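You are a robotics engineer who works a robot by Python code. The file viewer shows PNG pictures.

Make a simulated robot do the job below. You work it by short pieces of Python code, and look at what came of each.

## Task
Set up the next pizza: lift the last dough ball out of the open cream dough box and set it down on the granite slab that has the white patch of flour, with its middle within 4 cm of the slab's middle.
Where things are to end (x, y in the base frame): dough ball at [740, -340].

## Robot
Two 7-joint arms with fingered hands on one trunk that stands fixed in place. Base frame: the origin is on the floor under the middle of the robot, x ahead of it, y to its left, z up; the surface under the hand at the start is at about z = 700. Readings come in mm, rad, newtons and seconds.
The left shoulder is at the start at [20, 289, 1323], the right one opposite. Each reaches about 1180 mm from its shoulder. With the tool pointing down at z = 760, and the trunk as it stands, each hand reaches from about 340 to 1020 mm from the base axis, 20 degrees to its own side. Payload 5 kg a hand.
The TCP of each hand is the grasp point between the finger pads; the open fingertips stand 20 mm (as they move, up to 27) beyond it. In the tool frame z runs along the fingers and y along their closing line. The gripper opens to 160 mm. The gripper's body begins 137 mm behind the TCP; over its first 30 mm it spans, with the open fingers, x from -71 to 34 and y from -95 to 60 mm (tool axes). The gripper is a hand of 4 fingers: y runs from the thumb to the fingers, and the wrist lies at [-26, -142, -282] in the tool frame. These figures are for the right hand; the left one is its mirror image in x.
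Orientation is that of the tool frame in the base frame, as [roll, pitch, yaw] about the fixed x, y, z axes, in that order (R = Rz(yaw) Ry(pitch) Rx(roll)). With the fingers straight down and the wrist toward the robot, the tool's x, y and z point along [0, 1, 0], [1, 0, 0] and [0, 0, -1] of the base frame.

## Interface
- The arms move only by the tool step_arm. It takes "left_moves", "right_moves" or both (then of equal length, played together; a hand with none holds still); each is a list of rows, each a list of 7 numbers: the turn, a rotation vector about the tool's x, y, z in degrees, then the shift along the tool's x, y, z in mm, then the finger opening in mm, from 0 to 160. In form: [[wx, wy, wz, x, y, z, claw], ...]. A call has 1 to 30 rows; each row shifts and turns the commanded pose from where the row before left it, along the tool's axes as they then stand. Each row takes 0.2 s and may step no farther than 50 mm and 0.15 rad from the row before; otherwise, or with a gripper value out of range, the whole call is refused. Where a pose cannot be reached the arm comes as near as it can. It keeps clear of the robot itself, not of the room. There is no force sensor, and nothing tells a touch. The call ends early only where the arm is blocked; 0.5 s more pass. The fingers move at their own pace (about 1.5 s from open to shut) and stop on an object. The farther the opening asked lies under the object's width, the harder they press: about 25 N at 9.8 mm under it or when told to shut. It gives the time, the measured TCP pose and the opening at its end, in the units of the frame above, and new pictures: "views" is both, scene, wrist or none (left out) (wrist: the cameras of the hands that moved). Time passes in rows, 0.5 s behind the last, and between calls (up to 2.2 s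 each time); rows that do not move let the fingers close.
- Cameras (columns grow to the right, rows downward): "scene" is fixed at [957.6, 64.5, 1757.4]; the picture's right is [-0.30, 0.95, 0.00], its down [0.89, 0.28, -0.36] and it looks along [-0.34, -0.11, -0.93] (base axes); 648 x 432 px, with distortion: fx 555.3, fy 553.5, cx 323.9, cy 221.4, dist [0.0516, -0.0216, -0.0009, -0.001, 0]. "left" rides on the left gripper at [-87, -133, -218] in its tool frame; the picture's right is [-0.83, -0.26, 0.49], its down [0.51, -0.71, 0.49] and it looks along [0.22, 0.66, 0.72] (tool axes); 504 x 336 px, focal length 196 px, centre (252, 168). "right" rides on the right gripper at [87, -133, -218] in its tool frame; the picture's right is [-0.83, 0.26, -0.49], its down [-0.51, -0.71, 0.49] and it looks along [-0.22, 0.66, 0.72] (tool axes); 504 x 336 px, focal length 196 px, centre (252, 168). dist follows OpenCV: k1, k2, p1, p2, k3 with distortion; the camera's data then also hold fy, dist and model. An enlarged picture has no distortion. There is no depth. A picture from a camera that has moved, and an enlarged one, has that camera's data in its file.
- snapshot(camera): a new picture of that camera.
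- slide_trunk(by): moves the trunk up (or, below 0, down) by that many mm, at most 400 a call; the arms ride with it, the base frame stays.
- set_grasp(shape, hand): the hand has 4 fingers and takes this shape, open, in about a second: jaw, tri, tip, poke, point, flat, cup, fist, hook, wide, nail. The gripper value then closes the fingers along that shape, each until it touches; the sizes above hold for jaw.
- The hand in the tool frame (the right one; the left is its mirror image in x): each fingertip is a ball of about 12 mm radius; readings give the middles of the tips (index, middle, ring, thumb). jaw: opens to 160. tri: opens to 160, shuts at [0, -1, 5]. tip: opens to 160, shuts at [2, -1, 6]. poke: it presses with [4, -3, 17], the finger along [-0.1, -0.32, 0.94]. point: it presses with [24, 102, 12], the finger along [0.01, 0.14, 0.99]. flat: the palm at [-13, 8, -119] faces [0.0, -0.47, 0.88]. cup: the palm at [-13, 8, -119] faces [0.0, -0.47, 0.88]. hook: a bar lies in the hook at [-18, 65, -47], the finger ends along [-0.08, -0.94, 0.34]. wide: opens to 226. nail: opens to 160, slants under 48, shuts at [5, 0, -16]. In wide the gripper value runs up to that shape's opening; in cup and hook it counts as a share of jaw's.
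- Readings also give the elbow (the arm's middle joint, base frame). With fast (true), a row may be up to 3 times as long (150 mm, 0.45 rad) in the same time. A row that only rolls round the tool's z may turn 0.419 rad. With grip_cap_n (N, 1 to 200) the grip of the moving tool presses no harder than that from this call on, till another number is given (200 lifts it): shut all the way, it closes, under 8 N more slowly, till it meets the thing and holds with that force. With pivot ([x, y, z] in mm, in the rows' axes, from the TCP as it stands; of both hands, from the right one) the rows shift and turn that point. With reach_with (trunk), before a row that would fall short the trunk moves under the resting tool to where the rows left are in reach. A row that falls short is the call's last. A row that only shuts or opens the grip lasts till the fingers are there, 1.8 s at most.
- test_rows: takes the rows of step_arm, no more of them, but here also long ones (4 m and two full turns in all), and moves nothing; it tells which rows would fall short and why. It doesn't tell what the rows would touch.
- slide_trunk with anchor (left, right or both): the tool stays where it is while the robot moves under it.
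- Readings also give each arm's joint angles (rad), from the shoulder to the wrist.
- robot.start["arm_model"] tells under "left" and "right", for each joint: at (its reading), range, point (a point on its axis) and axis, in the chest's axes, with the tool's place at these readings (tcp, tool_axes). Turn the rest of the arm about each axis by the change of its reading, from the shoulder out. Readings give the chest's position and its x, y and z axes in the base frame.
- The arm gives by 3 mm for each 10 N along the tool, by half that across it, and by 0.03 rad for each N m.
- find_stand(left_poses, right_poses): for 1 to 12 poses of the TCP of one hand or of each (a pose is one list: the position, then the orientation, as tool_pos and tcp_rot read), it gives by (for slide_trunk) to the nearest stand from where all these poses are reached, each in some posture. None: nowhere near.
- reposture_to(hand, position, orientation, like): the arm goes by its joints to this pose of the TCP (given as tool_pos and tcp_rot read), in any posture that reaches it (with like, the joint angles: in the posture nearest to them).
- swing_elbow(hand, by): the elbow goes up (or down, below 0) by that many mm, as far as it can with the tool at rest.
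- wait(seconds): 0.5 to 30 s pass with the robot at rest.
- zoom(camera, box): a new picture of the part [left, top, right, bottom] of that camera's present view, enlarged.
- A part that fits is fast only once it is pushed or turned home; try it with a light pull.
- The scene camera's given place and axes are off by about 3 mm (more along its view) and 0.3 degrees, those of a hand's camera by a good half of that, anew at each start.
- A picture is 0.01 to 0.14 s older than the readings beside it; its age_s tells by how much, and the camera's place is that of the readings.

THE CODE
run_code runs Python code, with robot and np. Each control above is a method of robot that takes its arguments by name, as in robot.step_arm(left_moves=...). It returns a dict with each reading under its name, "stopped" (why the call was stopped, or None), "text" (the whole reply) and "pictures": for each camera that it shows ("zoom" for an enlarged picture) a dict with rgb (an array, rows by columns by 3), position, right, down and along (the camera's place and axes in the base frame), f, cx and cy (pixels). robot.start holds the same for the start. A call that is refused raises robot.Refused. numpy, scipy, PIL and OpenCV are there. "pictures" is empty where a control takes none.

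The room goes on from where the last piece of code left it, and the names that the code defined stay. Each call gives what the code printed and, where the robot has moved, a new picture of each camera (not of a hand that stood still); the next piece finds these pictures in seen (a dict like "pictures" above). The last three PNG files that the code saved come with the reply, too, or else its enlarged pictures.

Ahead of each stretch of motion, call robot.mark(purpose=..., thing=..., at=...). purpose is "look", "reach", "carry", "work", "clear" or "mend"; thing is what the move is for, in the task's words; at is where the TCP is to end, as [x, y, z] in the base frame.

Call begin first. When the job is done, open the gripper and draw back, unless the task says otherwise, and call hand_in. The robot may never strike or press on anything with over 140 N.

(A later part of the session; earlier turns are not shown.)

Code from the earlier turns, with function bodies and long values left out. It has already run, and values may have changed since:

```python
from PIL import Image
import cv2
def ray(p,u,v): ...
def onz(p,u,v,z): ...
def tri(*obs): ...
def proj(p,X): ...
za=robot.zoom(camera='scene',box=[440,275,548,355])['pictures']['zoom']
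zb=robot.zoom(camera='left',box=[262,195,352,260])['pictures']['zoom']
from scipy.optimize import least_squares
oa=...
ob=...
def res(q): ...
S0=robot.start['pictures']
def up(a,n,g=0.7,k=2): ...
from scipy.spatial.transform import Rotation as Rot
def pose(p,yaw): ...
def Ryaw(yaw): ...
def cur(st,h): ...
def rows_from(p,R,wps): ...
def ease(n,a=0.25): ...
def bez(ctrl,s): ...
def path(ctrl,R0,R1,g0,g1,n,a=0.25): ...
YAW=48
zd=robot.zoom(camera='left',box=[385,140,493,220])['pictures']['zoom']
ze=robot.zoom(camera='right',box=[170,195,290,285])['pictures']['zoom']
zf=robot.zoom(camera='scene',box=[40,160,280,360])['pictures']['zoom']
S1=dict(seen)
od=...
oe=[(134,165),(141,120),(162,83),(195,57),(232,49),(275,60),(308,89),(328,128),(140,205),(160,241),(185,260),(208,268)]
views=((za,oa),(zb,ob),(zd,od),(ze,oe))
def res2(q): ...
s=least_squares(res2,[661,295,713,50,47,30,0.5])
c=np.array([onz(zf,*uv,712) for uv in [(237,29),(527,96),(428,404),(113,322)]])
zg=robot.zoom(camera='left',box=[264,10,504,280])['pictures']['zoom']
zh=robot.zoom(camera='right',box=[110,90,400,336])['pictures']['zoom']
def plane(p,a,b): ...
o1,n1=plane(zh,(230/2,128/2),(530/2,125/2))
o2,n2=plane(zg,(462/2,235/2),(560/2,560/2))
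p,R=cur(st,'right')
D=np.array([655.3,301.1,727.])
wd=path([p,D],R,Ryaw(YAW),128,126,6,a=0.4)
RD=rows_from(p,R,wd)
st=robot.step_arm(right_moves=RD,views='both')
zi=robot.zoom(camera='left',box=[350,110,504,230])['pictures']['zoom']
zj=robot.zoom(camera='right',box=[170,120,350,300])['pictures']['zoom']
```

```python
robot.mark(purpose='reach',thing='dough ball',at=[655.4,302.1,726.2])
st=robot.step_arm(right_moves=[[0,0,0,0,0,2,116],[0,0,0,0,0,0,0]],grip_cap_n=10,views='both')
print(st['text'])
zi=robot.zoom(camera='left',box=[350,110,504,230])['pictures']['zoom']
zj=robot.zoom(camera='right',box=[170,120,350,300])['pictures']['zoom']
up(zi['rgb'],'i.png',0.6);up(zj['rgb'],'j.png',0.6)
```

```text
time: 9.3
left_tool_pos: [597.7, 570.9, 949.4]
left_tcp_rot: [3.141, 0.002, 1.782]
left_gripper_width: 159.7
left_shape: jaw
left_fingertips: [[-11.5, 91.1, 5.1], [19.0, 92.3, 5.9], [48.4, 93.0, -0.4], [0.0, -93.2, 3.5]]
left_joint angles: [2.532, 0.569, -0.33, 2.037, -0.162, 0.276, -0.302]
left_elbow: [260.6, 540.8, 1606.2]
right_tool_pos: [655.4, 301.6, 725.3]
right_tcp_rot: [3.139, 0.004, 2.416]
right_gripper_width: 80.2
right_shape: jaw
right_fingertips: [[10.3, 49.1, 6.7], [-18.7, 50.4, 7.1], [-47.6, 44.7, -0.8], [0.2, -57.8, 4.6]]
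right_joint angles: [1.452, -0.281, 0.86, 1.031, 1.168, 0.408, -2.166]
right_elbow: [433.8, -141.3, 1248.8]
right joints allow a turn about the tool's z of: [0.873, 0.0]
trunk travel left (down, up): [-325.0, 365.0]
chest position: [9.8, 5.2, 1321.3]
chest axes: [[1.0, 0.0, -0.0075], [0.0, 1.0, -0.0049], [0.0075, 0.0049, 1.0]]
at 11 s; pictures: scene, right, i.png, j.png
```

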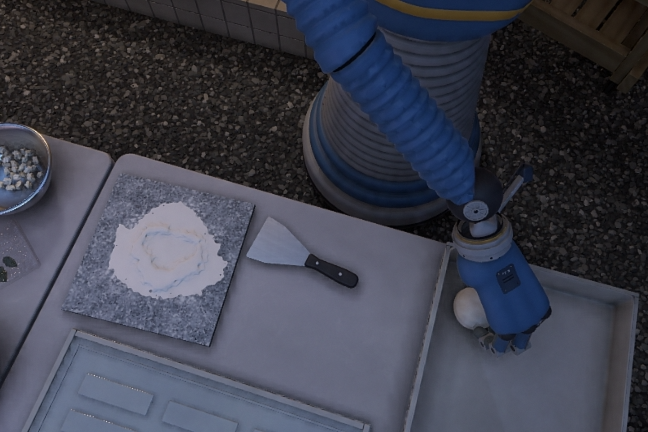

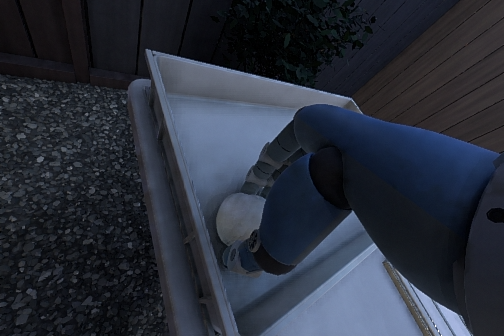

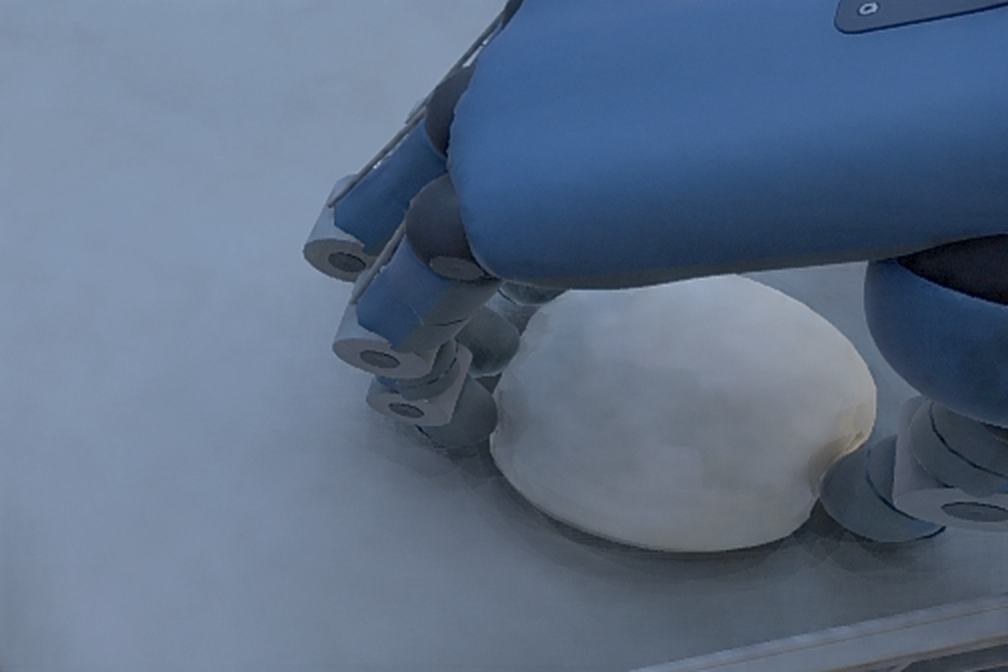

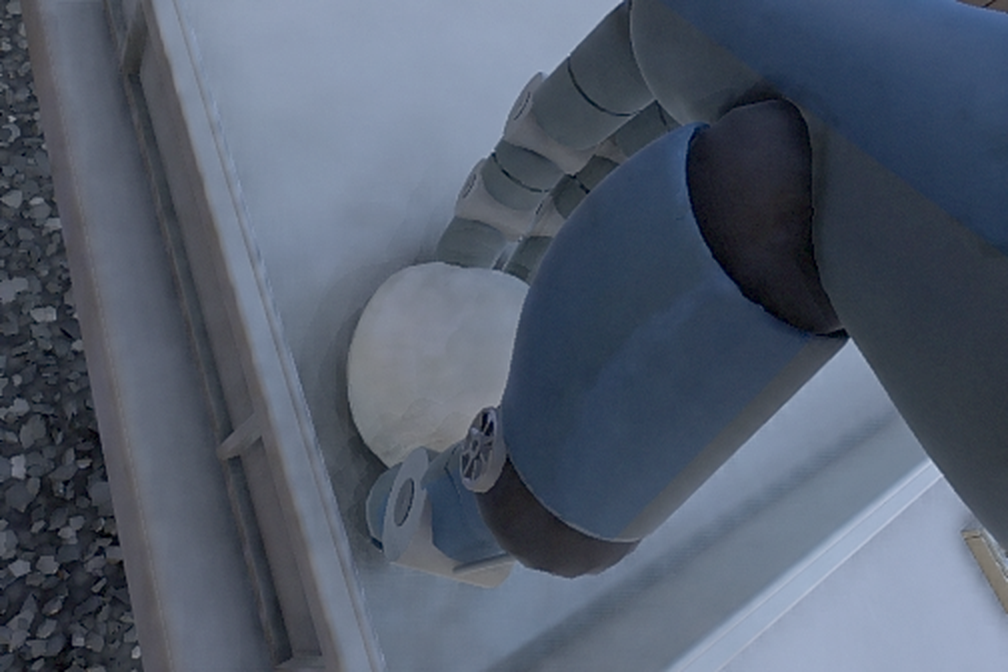

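```python
p,R=cur(st,'right')
U=p+np.array([2,0,95])
RU=rows_from(p,R,path([p,U],R,R,0,0,6,a=0.45))
for r in RU: r[6]=0.
robot.mark(purpose='carry',thing='dough ball',at=[float(x) for x in U])
st=robot.step_arm(right_moves=RU,views='both')
print(st['text'])
zi=robot.zoom(camera='left',box=[340,70,504,230])['pictures']['zoom']
zj=robot.zoom(camera='right',box=[170,120,350,300])['pictures']['zoom']
up(zi['rgb'],'i.png',0.6);up(zj['rgb'],'j.png',0.6)
```

```text
time: 14.5
left_tool_pos: [599.5, 571.1, 948.8]
left_tcp_rot: [-3.14, 0.002, 1.782]
left_gripper_width: 159.7
left_shape: jaw
left_fingertips: [[-11.5, 91.1, 5.1], [19.0, 92.3, 5.9], [48.4, 93.0, -0.4], [0.0, -93.2, 3.5]]
left_joint angles: [2.525, 0.572, -0.326, 2.033, -0.164, 0.279, -0.302]
left_elbow: [264.0, 542.4, 1606.2]
right_tool_pos: [654.9, 296.6, 822.6]
right_tcp_rot: [3.136, 0.003, 2.416]
right_gripper_width: 13.0
right_shape: jaw
right_fingertips: [[10.8, 9.8, 7.6], [-19.6, 11.9, 8.0], [-48.8, 7.8, 0.9], [1.9, -41.9, 4.8]]
right_joint angles: [1.621, -0.22, 0.934, 1.211, 1.222, 0.482, -2.152]
right_elbow: [449.4, -164.1, 1323.2]
right joints allow a turn about the tool's z of: [1.047, 0.0]
trunk travel left (down, up): [-325.0, 365.0]
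chest position: [10.8, 5.5, 1324.6]
chest axes: [[1.0, 0.0, -0.0076], [0.0, 1.0, -0.0047], [0.0076, 0.0047, 1.0]]
at 15 s; pictures: scene, right, i.png, j.png
```

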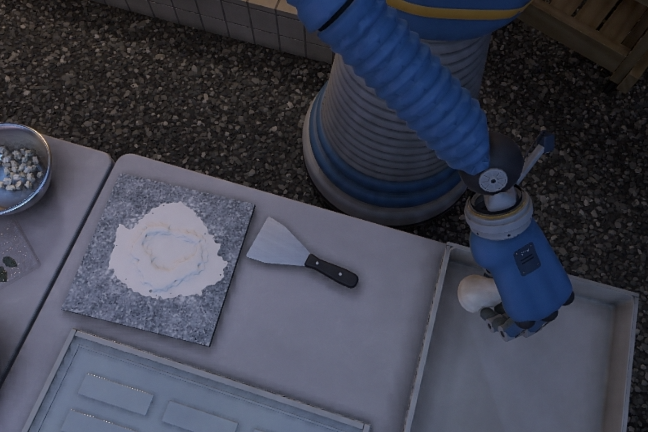

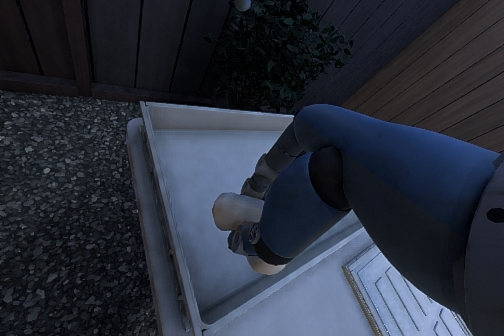

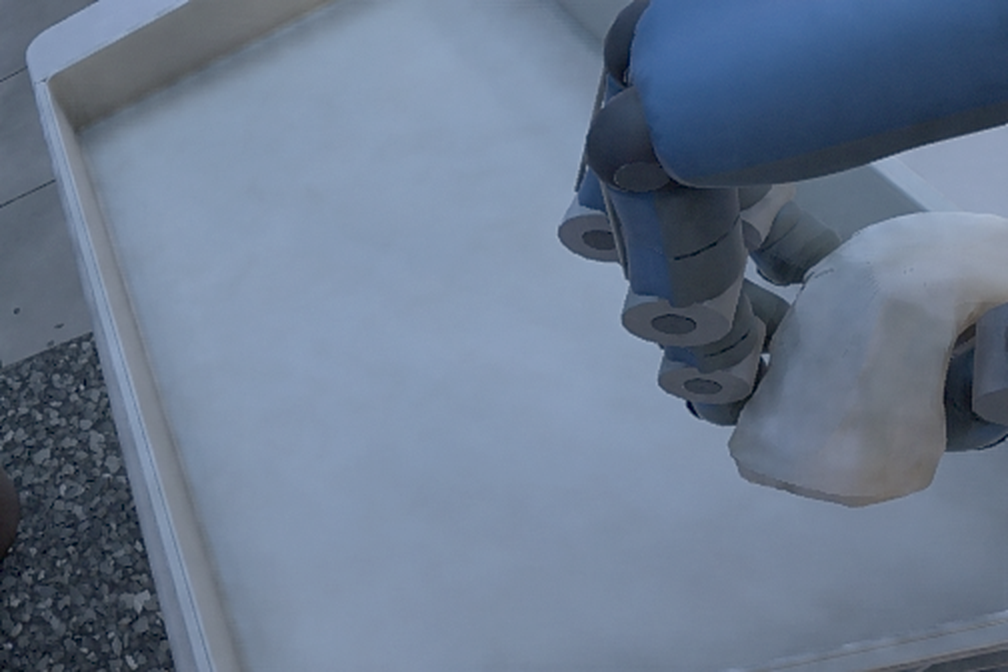

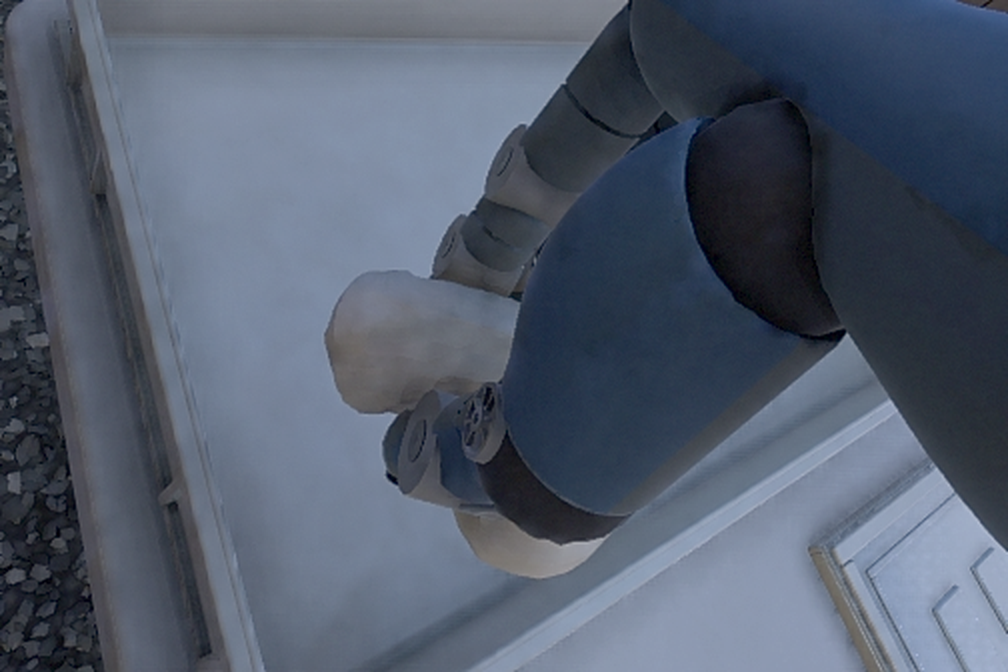

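```python
a=robot.zoom(camera='left',box=[384,90,504,210]);print(a['text'])
zi=a['pictures']['zoom']
a=robot.zoom(camera='scene',box=[430,240,592,360]);print(a['text'])
zk=a['pictures']['zoom']
a=robot.zoom(camera='right',box=[190,170,330,290]);zj=a['pictures']['zoom']
up(zi['rgb'],'i.png',0.6);up(zj['rgb'],'j.png',0.6);up(zk['rgb'],'k.png',0.6)
```

```text
2.80 times; it has an f, cx and cy of its own
3.64 times; it has an f, cx and cy of its own
at 15 s; pictures: i.png, j.png, k.png
```

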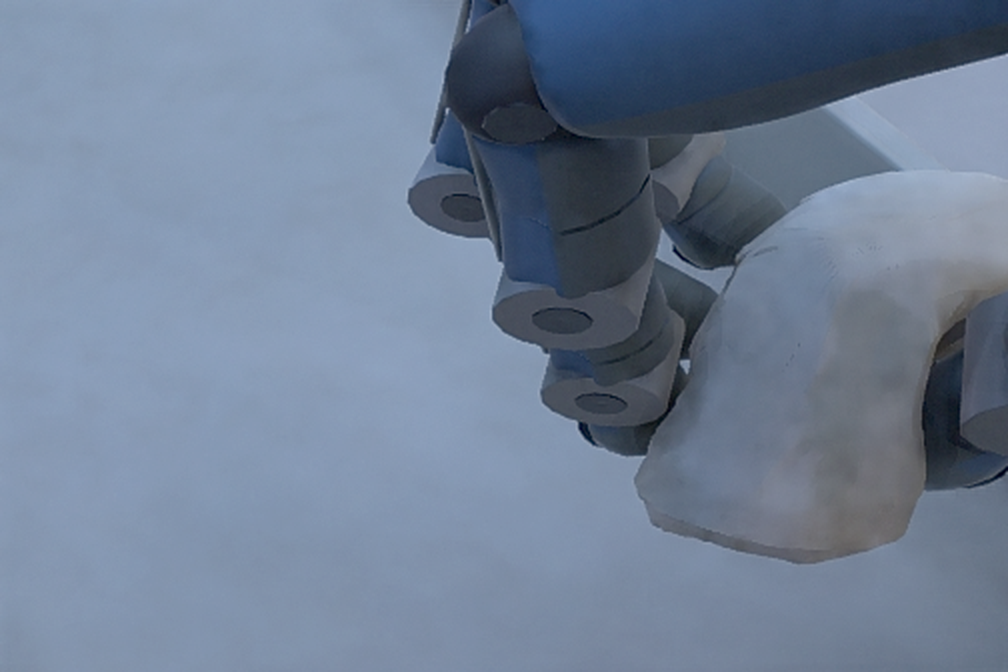

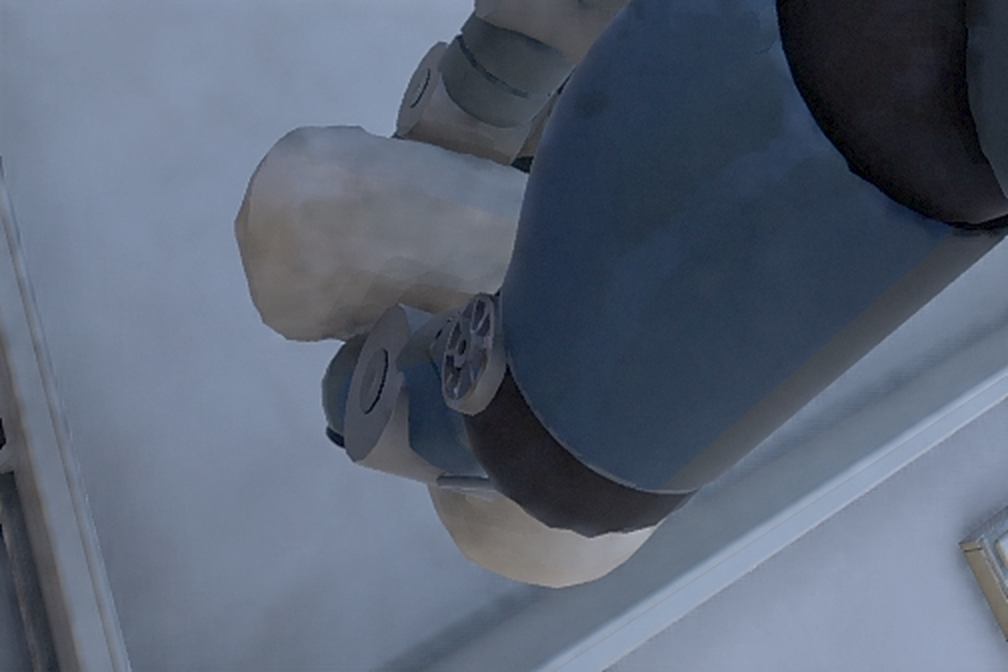

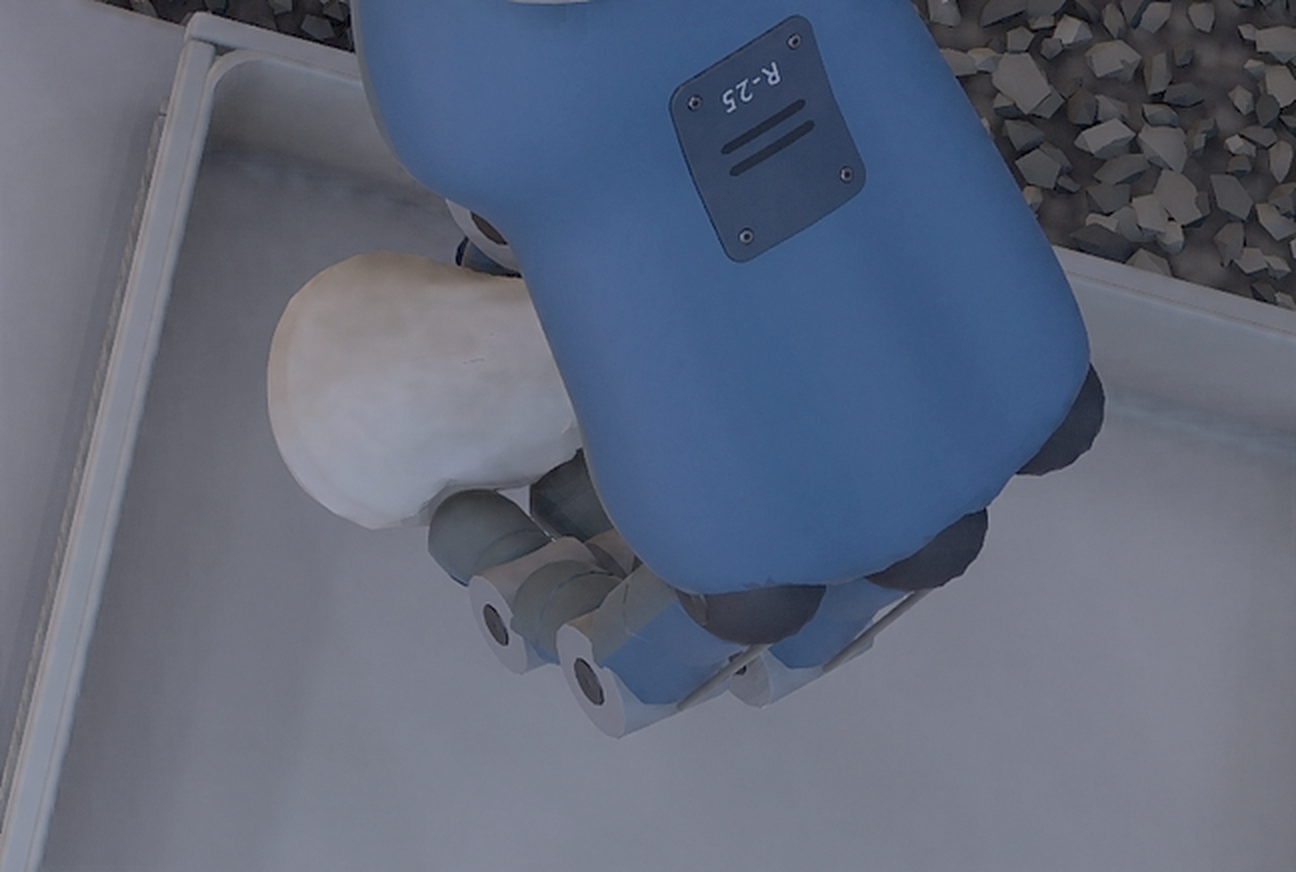

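```python
p,R=cur(st,'right')
def tool(X): return R.inv().apply(np.array(X)-p).round(1)
for nm,obs in [('A tip',((zi,805/2,562/2),(zj,237/2,222/2))),('A mid',((zi,790/2,470/2),(zj,320/2,232/2))),('B mid',((zk,380/2,385/2),(zj,550/2,485/2))),('thumb',((zi,965/2,440/2),(zj,365/2,390/2)))]:
    X,e=tri(*obs);print(nm,X,e,tool(X))
# visual hull from the three views (occluded parts counted as possible)
from matplotlib.path import Path
polys=[(zi,[(637,475),(650,440),(688,385),(700,325),(735,262),(790,210),(850,178),(920,170),(1008,178),(1500,178),(1500,480),(925,490),(906,540),(805,563),(660,528)]),
(zj,[(235,228),(255,170),(295,128),(360,126),(400,138),(530,172),(700,200),(800,380),(660,525),(620,570),(560,588),(480,570),(440,520),(430,485),(360,338),(290,340),(250,305)]),
(zk,[(268,380),(288,300),(335,262),(385,251),(460,268),(525,278),(700,200),(900,250),(900,450),(580,450),(525,485),(450,492),(420,522),(370,528),(315,500),(280,450)])]
gx,gy,gz=np.meshgrid(np.arange(-110,90,3.),np.arange(-120,30,3.),np.arange(-60,70,3.),indexing='ij')
T=np.stack([gx.ravel(),gy.ravel(),gz.ravel()],1);W=R.apply(T)+p
ok=np.ones(len(T),bool)
for c_,pl_ in polys: ok&=Path(np.array(pl_)/2).contains_points(proj(c_,W))
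H=T[ok];print(len(H)*27/1000,H.mean(0),H.min(0),H.max(0))
import matplotlib;matplotlib.use('Agg');import matplotlib.pyplot as plt
f,ax=plt.subplots(1,3,figsize=(15,5));o=ok.reshape(gx.shape)
ax[0].imshow(o.sum(2).T,origin='lower',extent=[-110,90,-120,30]);ax[1].imshow(o.sum(1).T,extent=[-110,90,70,-60]);ax[2].imshow(o.sum(0).T,extent=[-120,30,70,-60]);plt.savefig('hull.png')
```

```text
A tip [596.8 310.6 825.7] [1.2, 1.2] [ 52.7 -28.1  -3.4]
A mid [615.3 303.1 829.5] [1.3, 1.3] [ 33.9 -21.4  -7.1]
B mid [659.5 239.7 811.7] [2.6, 2.6] [-41.2 -39.6  10.8]
thumb [614.4 269.9 825.1] [0.0, 0.0] [ 12.6 -46.8  -2.8]
Traceback (most recent call last):
  File "code15", line 7, in <module>
    from matplotlib.path import Path
ModuleNotFoundError: No module named 'matplotlib'
at 15 s; pictures: none, as the robot has not moved
```

```python
polys=[(zi,[(637,475),(650,440),(688,385),(700,325),(735,262),(790,210),(850,178),(920,170),(1008,178),(1500,178),(1500,480),(925,490),(906,540),(805,563),(660,528)]),
(zj,[(235,228),(255,170),(295,128),(360,126),(400,138),(530,172),(700,200),(800,380),(660,525),(620,570),(560,588),(480,570),(440,520),(430,485),(360,338),(290,340),(250,305)]),
(zk,[(268,380),(288,300),(335,262),(385,251),(460,268),(525,278),(700,200),(900,250),(900,450),(580,450),(525,485),(450,492),(420,522),(370,528),(315,500),(280,450)])]
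def inside(pl_,uv):
    m=np.zeros((2000,2000),np.uint8);cv2.fillPoly(m,[np.array(pl_,np.int32)],1)
    u=np.clip(uv.round().astype(int),0,1999);return m[u[:,1],u[:,0]]>0
gx,gy,gz=np.meshgrid(np.arange(-110,90,2.),np.arange(-120,30,2.),np.arange(-60,70,2.),indexing='ij')
T=np.stack([gx.ravel(),gy.ravel(),gz.ravel()],1);W=R.apply(T)+p
ok=np.ones(len(T),bool)
for c_,pl_ in polys: ok&=inside(pl_,proj(c_,W)*2)
H=T[ok];print(len(H)*8/1000,H.mean(0),H.min(0),H.max(0))
o=ok.reshape(gx.shape)
def im(a): a=(255*a/a.max()).astype(np.uint8);return cv2.resize(a,None,fx=4,fy=4,interpolation=0)
A=np.zeros((580,720),np.uint8);A[:300,:400]=im(o.sum(2).T[::-1]);A[320:,:400]=im(o.sum(1).T);A[320:,420:]=im(o.sum(0).T)
Image.fromarray(A).save('hull.png')
```

```text
428.272 [-12.35469048 -23.81876938   4.58508611] [-70. -66. -60.] [54.  4. 68.]
at 15 s; pictures: hull.png
```

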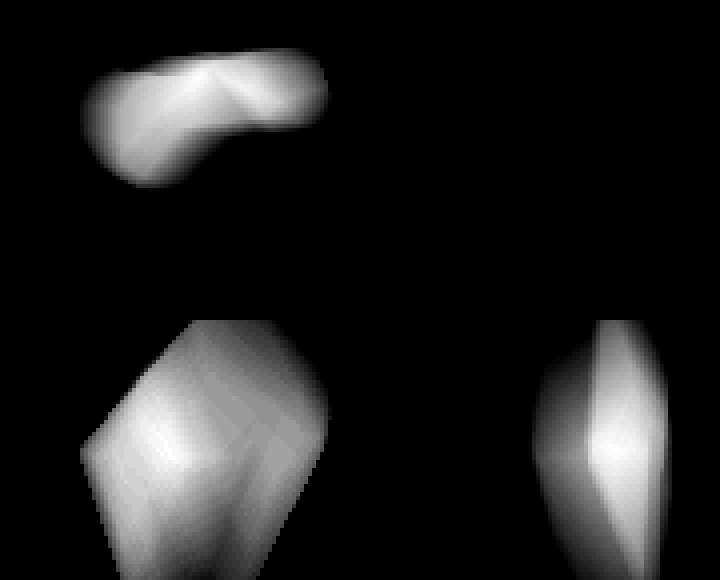

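```python
Y2=42
C=np.array([738,-339,736.])
E=C-Ryaw(Y2).apply([-12,-24,0]);print(E)
wc=path([p,[p[0]+20,100,865],[E[0],E[1]+10,870],[E[0],E[1],835],E],R,Ryaw(Y2),0,0,24,a=0.3)
RC=rows_from(p,R,wc)
print(np.round([w[0] for w in wc]),np.round([np.linalg.norm(r[3:6]) for r in RC]))
t=robot.test_rows(right_moves=RC)['text'];print(t)
if t.startswith('every row'):
    robot.mark(purpose='carry',thing='dough ball',at=[float(x) for x in E])
    st=robot.step_arm(right_moves=RC,views='both');print(st['text'])
    zk=robot.zoom(camera='scene',box=[70,170,270,330])['pictures']['zoom']
    zj=robot.zoom(camera='right',box=[170,150,350,300])['pictures']['zoom']
    up(zj['rgb'],'j.png',0.7);up(zk['rgb'],'k.png',0.7)
```

```text
[ 747.80590854 -314.02312754  736.        ]
[[ 655.  293.  823.]
 [ 657.  281.  826.]
 [ 659.  263.  829.]
 [ 662.  238.  833.]
 [ 666.  208.  837.]
 [ 670.  175.  841.]
 [ 675.  139.  845.]
 [ 680.  103.  848.]
 [ 686.   67.  850.]
 [ 691.   31.  852.]
 [ 697.   -5.  853.]
 [ 703.  -41.  854.]
 [ 709.  -77.  854.]
 [ 715. -113.  853.]
 [ 721. -149.  850.]
 [ 726. -185.  847.]
 [ 732. -220.  841.]
 [ 738. -255.  832.]
 [ 743. -285.  817.]
 [ 746. -305.  794.]
 [ 748. -312.  771.]
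 [ 748. -314.  752.]
 [ 748. -314.  740.]
 [ 748. -314.  736.]] [ 4. 12. 19. 25. 30. 34. 36. 37. 37. 37. 37. 37. 37. 37. 37. 37. 37. 36.
 34. 30. 25. 19. 12.  4.]
every row is in reach
right fingertips at the last pose, as now bent (base frame): [[748.0, -298.0, 729.0], [770.0, -319.0, 729.0], [786.0, -344.0, 736.0], [715.0, -339.0, 732.0]]
time: 19.9
left_tool_pos: [599.1, 571.3, 948.9]
left_tcp_rot: [-3.14, 0.004, 1.782]
left_gripper_width: 159.7
left_shape: jaw
left_fingertips: [[-11.5, 91.1, 5.1], [19.0, 92.3, 5.9], [48.4, 93.0, -0.4], [0.0, -93.2, 3.5]]
left_joint angles: [2.532, 0.581, -0.33, 2.028, -0.169, 0.267, -0.304]
left_elbow: [257.0, 542.6, 1603.8]
right_tool_pos: [748.8, -313.0, 740.0]
right_tcp_rot: [-3.137, -0.002, 2.306]
right_gripper_width: 5.8
right_shape: jaw
right_fingertips: [[9.7, 6.9, 6.9], [-20.4, 6.5, 8.6], [-48.9, 7.6, -0.2], [2.1, -37.2, 5.4]]
right_joint angles: [1.789, 0.38, 0.178, 1.363, 1.26, -0.333, -2.306]
right_elbow: [437.6, -450.4, 1378.7]
right joints allow a turn about the tool's z of: [0.0, -1.047]
trunk travel left (down, up): [-325.0, 365.0]
chest position: [8.8, 2.4, 1320.7]
chest axes: [[1.0, -0.0001, -0.0072], [0.0001, 1.0, -0.0015], [0.0072, 0.0015, 1.0]]
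at 22 s; pictures: scene, right, j.png, k.png
```

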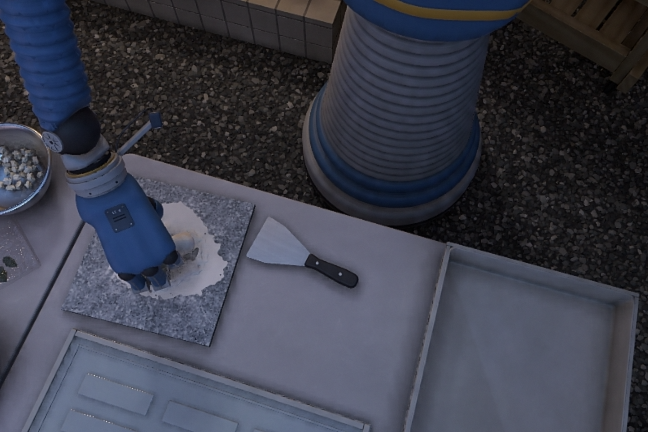

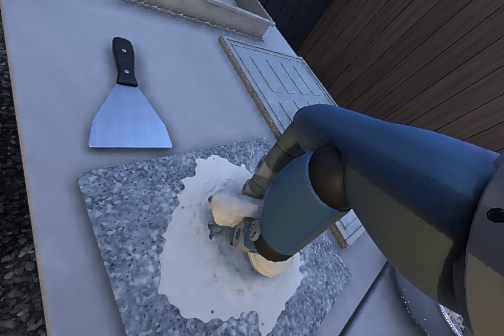

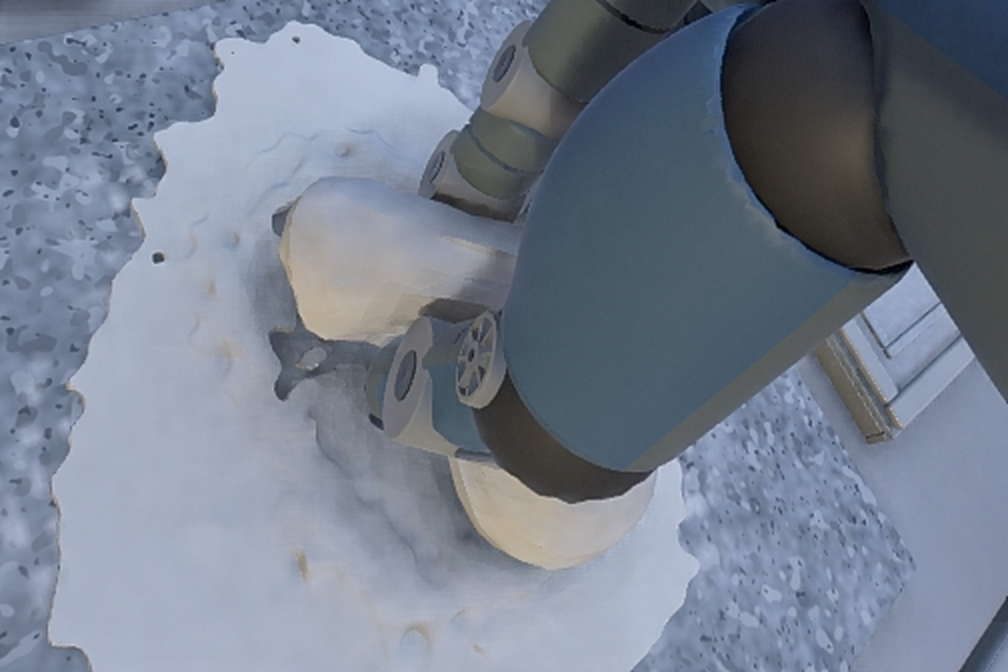

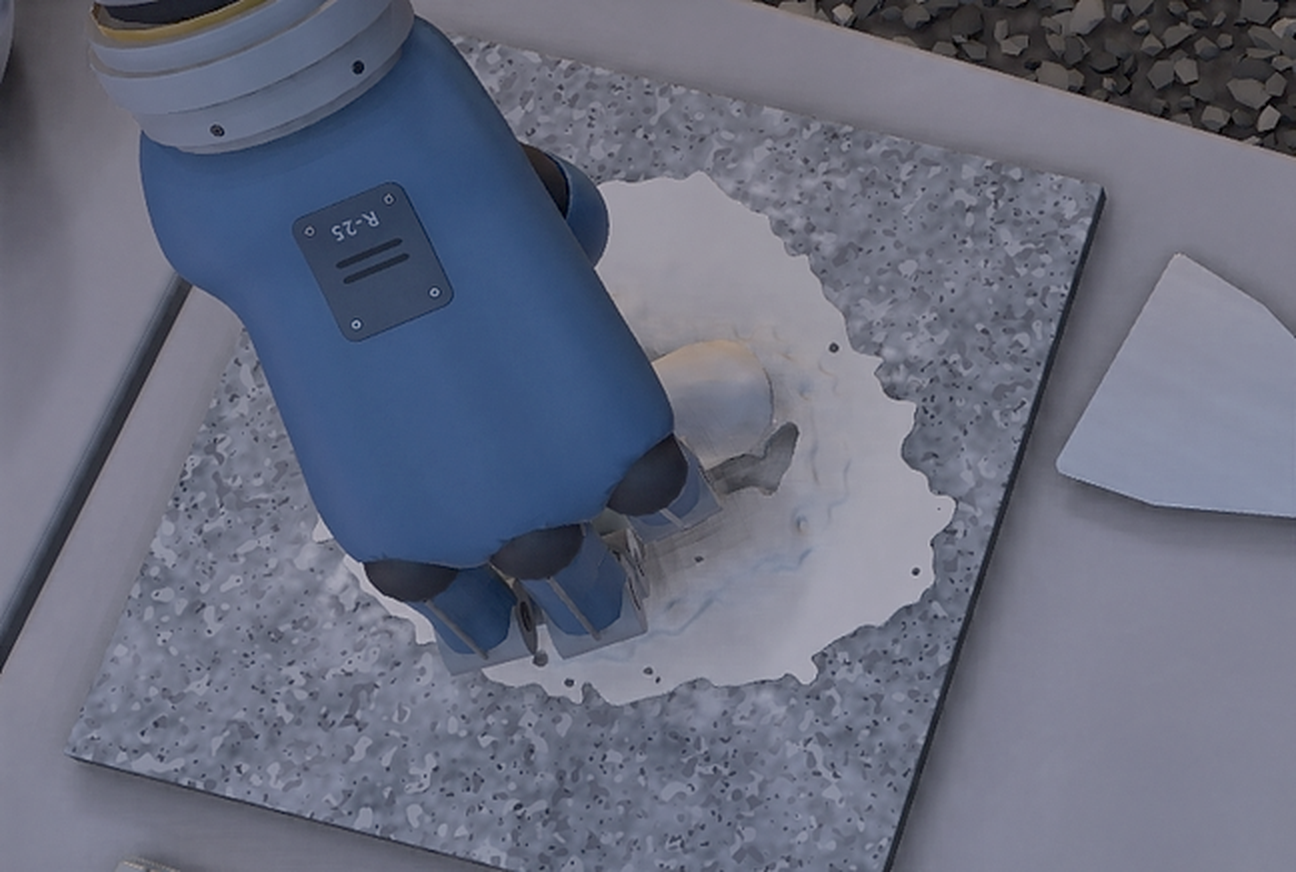

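```python
p,R=cur(st,'right')
U=p+np.array([0,0,105])
RU=[[0,0,0,0,0,0,130.]]+rows_from(p,R,path([p,U],R,R,130,130,5,a=0.45))
robot.mark(purpose='clear',thing='dough ball',at=[float(x) for x in U])
st=robot.step_arm(right_moves=RU,views='both');print(st['text'])
zk=robot.zoom(camera='scene',box=[90,190,252,310])['pictures']['zoom']
zj=robot.zoom(camera='right',box=[160,170,320,300])['pictures']['zoom']
up(zj['rgb'],'j.png',0.8);up(zk['rgb'],'k.png',0.8)
```

```text
time: 25.1
left_tool_pos: [599.4, 571.0, 948.9]
left_tcp_rot: [-3.141, 0.001, 1.783]
left_gripper_width: 159.7
left_shape: jaw
left_fingertips: [[-11.5, 91.1, 5.1], [19.0, 92.3, 5.9], [48.4, 93.0, -0.4], [0.0, -93.2, 3.5]]
left_joint angles: [2.525, 0.585, -0.328, 2.026, -0.171, 0.272, -0.305]
left_elbow: [261.3, 541.2, 1602.2]
right_tool_pos: [747.8, -311.9, 841.6]
right_tcp_rot: [-3.139, 0.0, 2.306]
right_gripper_width: 131.7
right_shape: jaw
right_fingertips: [[10.5, 76.9, 7.1], [-19.0, 77.7, 5.6], [-48.8, 77.4, 0.6], [0.0, -79.6, 5.4]]
right_joint angles: [2.004, 0.346, 0.079, 1.504, 1.204, -0.365, -2.18]
right_elbow: [414.4, -436.3, 1469.9]
right joints allow a turn about the tool's z of: [3.316, -1.396]
trunk travel left (down, up): [-325.0, 365.0]
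chest position: [9.9, 1.5, 1324.3]
chest axes: [[1.0, 0.0, -0.0079], [0.0, 1.0, -0.0012], [0.0079, 0.0012, 1.0]]
at 27 s; pictures: scene, right, j.png, k.png
```

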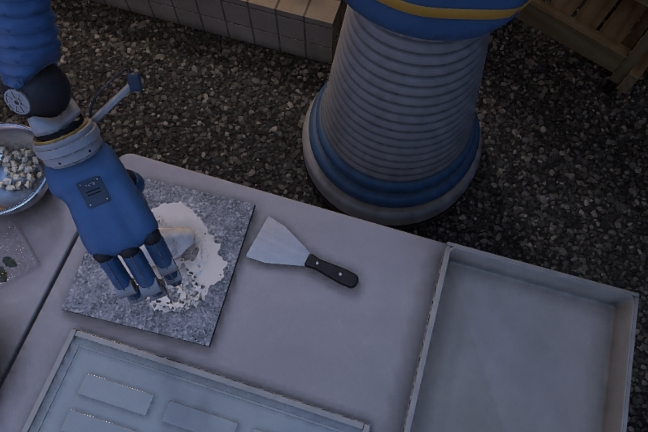

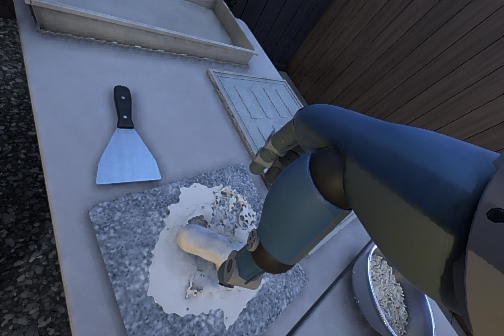

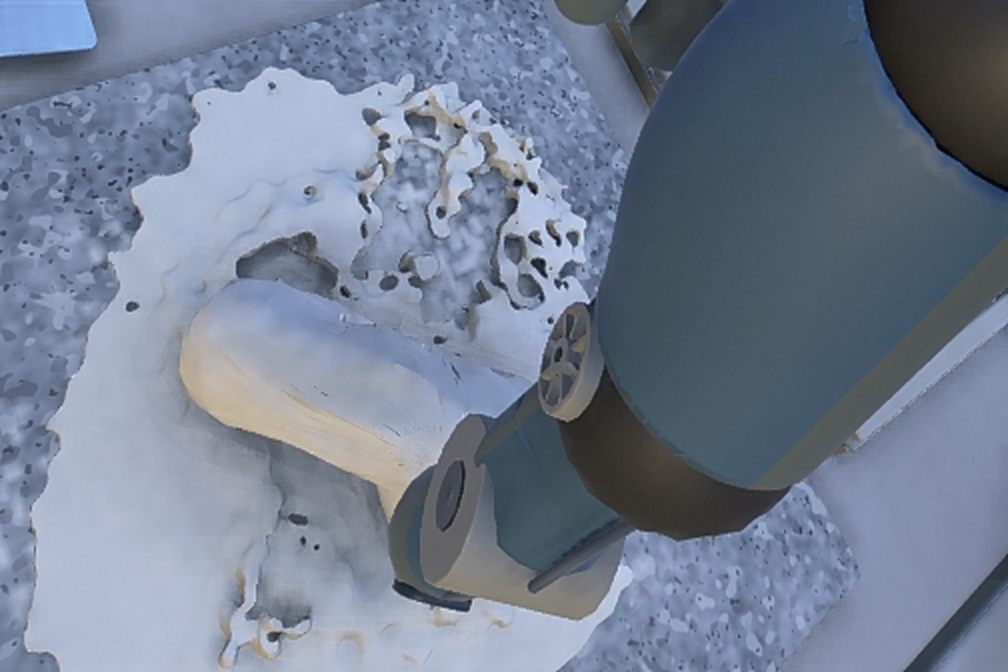

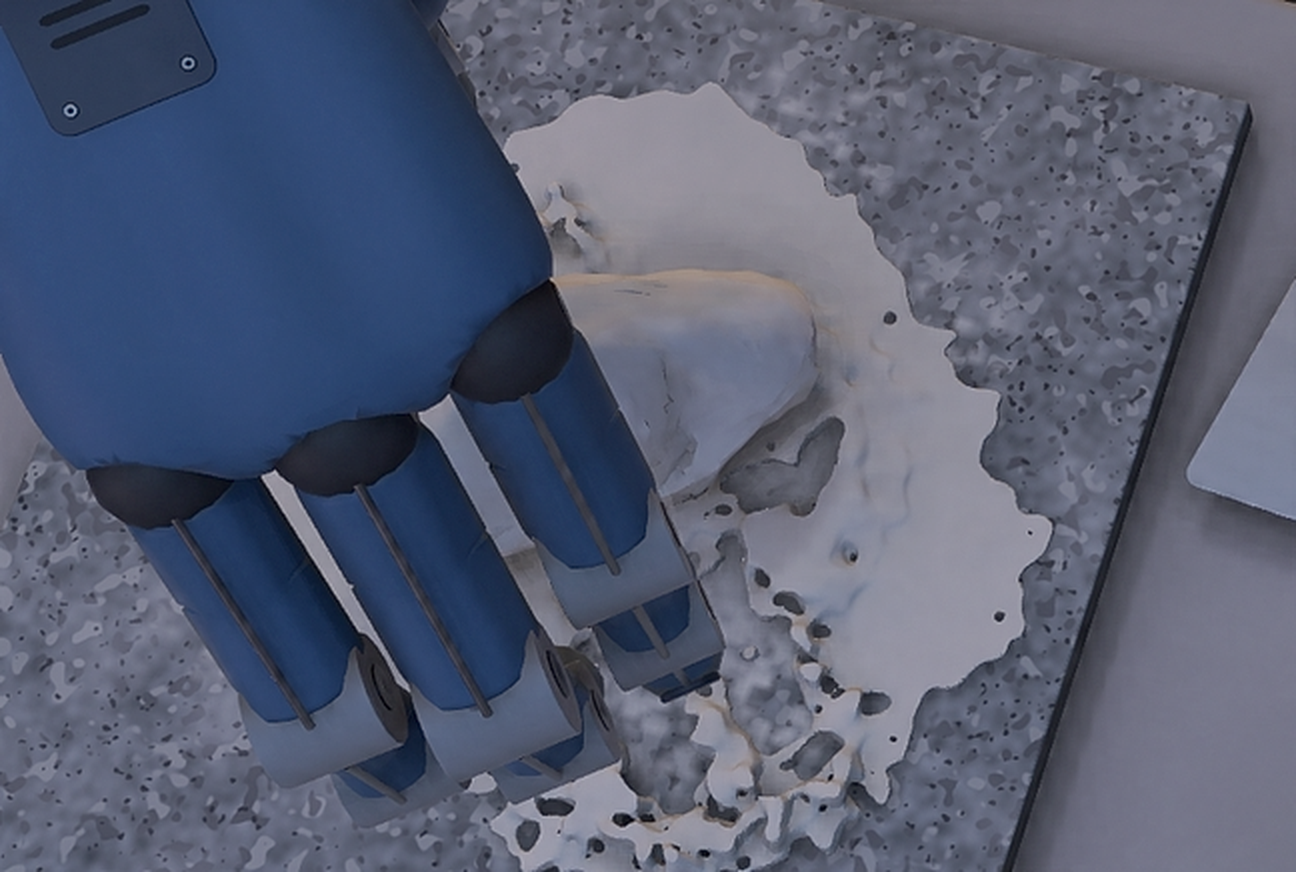

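```python
p,R=cur(st,'right')
M=np.array([728,-345,850.])
w=path([p,M],R,Ryaw(-48),130,160,13,a=0.2)
RM=rows_from(p,R,w)
t=robot.test_rows(right_moves=RM)['text'];print(t)
if t.startswith('every row'):
    robot.mark(purpose='mend',thing='dough ball',at=[float(x) for x in M])
    st=robot.step_arm(right_moves=RM,views='both');print(st['text'])
    zk0,zj0=zk,zj
    zk=robot.zoom(camera='scene',box=[90,190,252,310])['pictures']['zoom']
    zj=robot.zoom(camera='right',box=[160,170,320,300])['pictures']['zoom']
    up(zj['rgb'],'j.png',0.9);up(zk['rgb'],'k.png',0.9)
```

```text
right hand would fall short: row 12 (row 12: joint 2, 5 at its end (1 is at the shoulder); short by 3.0 mm and 0.122 rad; another posture of the arm reaches the last pose; with reach_with the robot looks for a place from which the rows are in reach)
right fingertips at the last pose, as now bent (base frame): [[787.0, -396.0, 843.0], [765.0, -415.0, 844.0], [744.0, -436.0, 849.0], [675.0, -286.0, 845.0]]
at 30 s; pictures: scene
```

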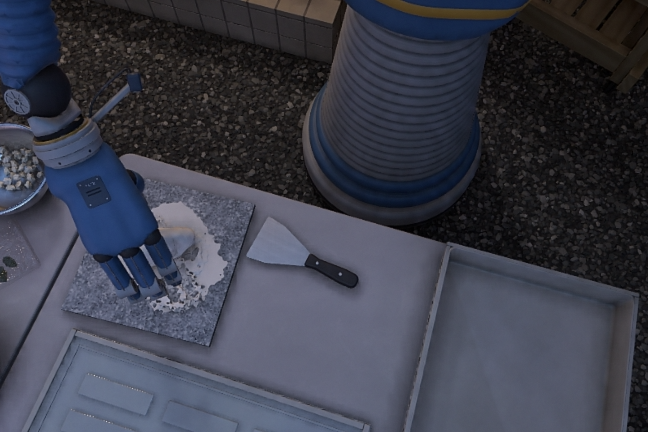

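```python
AM=robot.start['arm_model']['right']
def fk(q,st,full=False):
    Rm=np.eye(3);t=np.zeros(3);pts=[]
    for i in range(7):
        a=np.array(AM['axis'][i]);a/=np.linalg.norm(a);c=np.array(AM['point'][i])
        pts.append(Rm@c+t)
        Ri=Rot.from_rotvec(a*(q[i]-AM['at'][i])).as_matrix()
        t=t+Rm@(c-Ri@c);Rm=Rm@Ri
    Cx=np.array(st['chest axes']).T;cp=np.array(st['chest position'])
    P=Cx@(Rm@np.array(AM['tcp'])+t)+cp;Q=Rot.from_matrix(Cx@Rm@np.array(AM['tool_axes']).T)
    return (P,Q,[Cx@x+cp for x in pts]) if full else (P,Q)
q0=np.array(st['right_joint angles']);print(fk(q0,st)[0],fk(q0,st)[1].as_euler('xyz'))
rg=np.array(AM['range'])
def ik(P,Q,qs,w=0.5):
    f=lambda q:np.r_[fk(q,st)[0]-P,300*(fk(q,st)[1]*Q.inv()).as_rotvec(),w*(q-qs)]
    s=least_squares(f,qs,bounds=(rg[:,0]+.03,rg[:,1]-.03));return s.x,np.linalg.norm(s.fun[:6])
for yaw in (-35,-48):
  for qs in (q0,[2.0,0.2,0,1.5,0,0,0],[2.0,0.2,0,1.5,-1,0.4,1],[2,0.5,-.4,1.5,1,-.4,-.5]):
    q,e=ik(M,Ryaw(yaw),np.array(qs,float));print(yaw,q.round(2),round(e,1))
    tr=np.array([fk(q0+(q-q0)*s,st)[0] for s in np.linspace(0,1,11)]);print('  ',tr.min(0).round(),tr.max(0).round())
for yaw in (-25,-35,-40):
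    print(yaw,robot.test_rows(right_moves=rows_from(p,R,path([p,M],R,Ryaw(yaw),130,160,13,a=0.2)))['text'][:200])
print(robot.test_rows(right_moves=[[0,0,22.5,0,0,0,160]]*4)['text'])
```

```text
[ 741.42193673 -312.72547442  848.05975042] [3.13703671 0.00519676 2.30731559]
-35 [ 2.03  0.29  0.28  1.74  1.05  0.69 -0.79] 0.0
   [ 719. -345.  825.] [ 741. -313.  850.]
-35 [ 2.03 -0.3  -0.28  1.74  0.52  0.17  0.31] 0.0
   [ 675. -346.  809.] [ 741. -310.  850.]
-35 [ 2.01 -0.37 -0.36  1.74  0.07  0.15  0.83] 0.0
   [ 662. -358.  802.] [ 741. -313.  850.]
-35 [ 2.07 -0.1  -0.09  1.74  0.98  0.32 -0.33] 0.0
   [ 700. -345.  822.] [ 741. -309.  850.]
-48 [ 2.06  0.01  0.08  1.69  1.4   0.55 -0.66] 0.0
   [ 728. -345.  830.] [ 741. -308.  850.]
-48 [ 2.05  0.04  0.11  1.69  1.38  0.58 -0.67] 0.0
   [ 728. -345.  830.] [ 741. -309.  850.]
-48 [ 2.01 -0.37 -0.31  1.69 -1.38 -0.14  2.47] 0.0
   [ 633. -362.  805.] [ 741. -306.  850.]
-48 [ 2.05 -0.19 -0.11  1.69  1.53  0.34 -0.61] 0.0
   [ 719. -345.  825.] [ 741. -302.  850.]
-25 every row is in reach
right fingertips at the last pose, as now bent (base frame): [[802.0, -369.0, 843.0], [790.0, -395.0, 844.0], [778.0, -423.0, 849.0], [657.0, -312.0, 845.0]]
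-35 every row is in reach
right fingertips at the last pose, as now bent (base frame): [[797.0, -381.0, 843.0], [780.0, -405.0, 844.0], [763.0, -430.0, 849.0], [663.0, -300.0, 845.0]]
-40 every row is in reach
right fingertips at the last pose, as now bent (base frame): [[793.0, -387.0, 843.0], [775.0, -409.0, 844.0], [756.0, -433.0, 849.0], [668.0, -294.0, 845.0]]
every row is in reach
right fingertips at the last pose, as now bent (base frame): [[807.0, -363.0, 835.0], [785.0, -382.0, 836.0], [764.0, -403.0, 841.0], [695.0, -253.0, 837.0]]
at 35 s; pictures: scene
```

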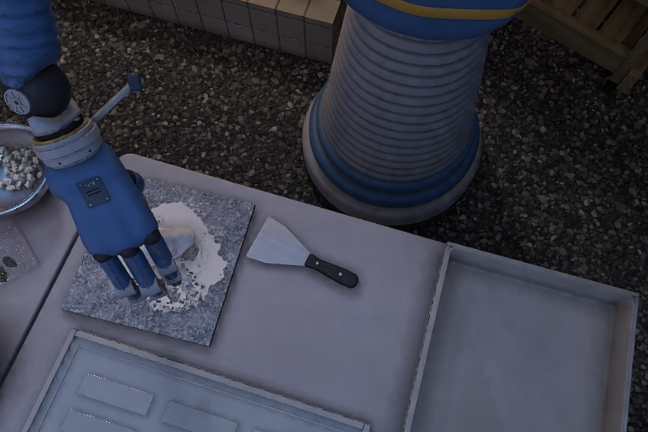

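```python
q,e=ik(M,Ryaw(-48),np.array([2.05,0.15,0.2,1.69,1.3,0.65,-0.72]));print(q.round(2),e)
robot.mark(purpose='mend',thing='dough ball',at=[float(x) for x in M])
st=robot.reposture_to(hand='right',position=[float(x) for x in M],orientation=pose(M,-48)[3:],like=[float(x) for x in q]);print(st['text'])
zk0,zj0=zk,zj
zk=robot.zoom(camera='scene',box=[90,190,252,310])['pictures']['zoom']
zj=robot.zoom(camera='right',box=[160,170,320,300])['pictures']['zoom']
up(zj['rgb'],'j.png',0.9);up(zk['rgb'],'k.png',0.9)
```

```text
[ 2.04  0.13  0.2   1.69  1.33  0.68 -0.71] 7.070356031306804e-05
time: 39.0
left_tool_pos: [599.3, 571.1, 949.0]
left_tcp_rot: [3.14, 0.001, 1.783]
left_gripper_width: 159.7
left_shape: jaw
left_fingertips: [[-11.5, 91.1, 5.1], [19.0, 92.3, 5.9], [48.4, 93.0, -0.4], [0.0, -93.2, 3.5]]
left_joint angles: [2.532, 0.581, -0.33, 2.03, -0.169, 0.269, -0.304]
left_elbow: [258.0, 543.7, 1604.9]
right_tool_pos: [728.3, -345.4, 850.8]
right_tcp_rot: [-3.14, 0.0, 0.73]
right_gripper_width: 131.7
right_shape: jaw
right_fingertips: [[10.5, 76.9, 7.1], [-19.0, 77.7, 5.6], [-48.8, 77.4, 0.6], [0.0, -79.6, 5.4]]
right_joint angles: [2.065, 0.133, 0.194, 1.723, 1.312, 0.679, -0.674]
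right_elbow: [427.9, -337.3, 1504.8]
trunk travel left (down, up): [-325.0, 365.0]
chest position: [9.3, 2.5, 1321.8]
chest axes: [[1.0, 0.0, -0.0076], [0.0, 1.0, -0.0018], [0.0076, 0.0018, 1.0]]
at 40 s; pictures: scene, right, j.png, k.png
```

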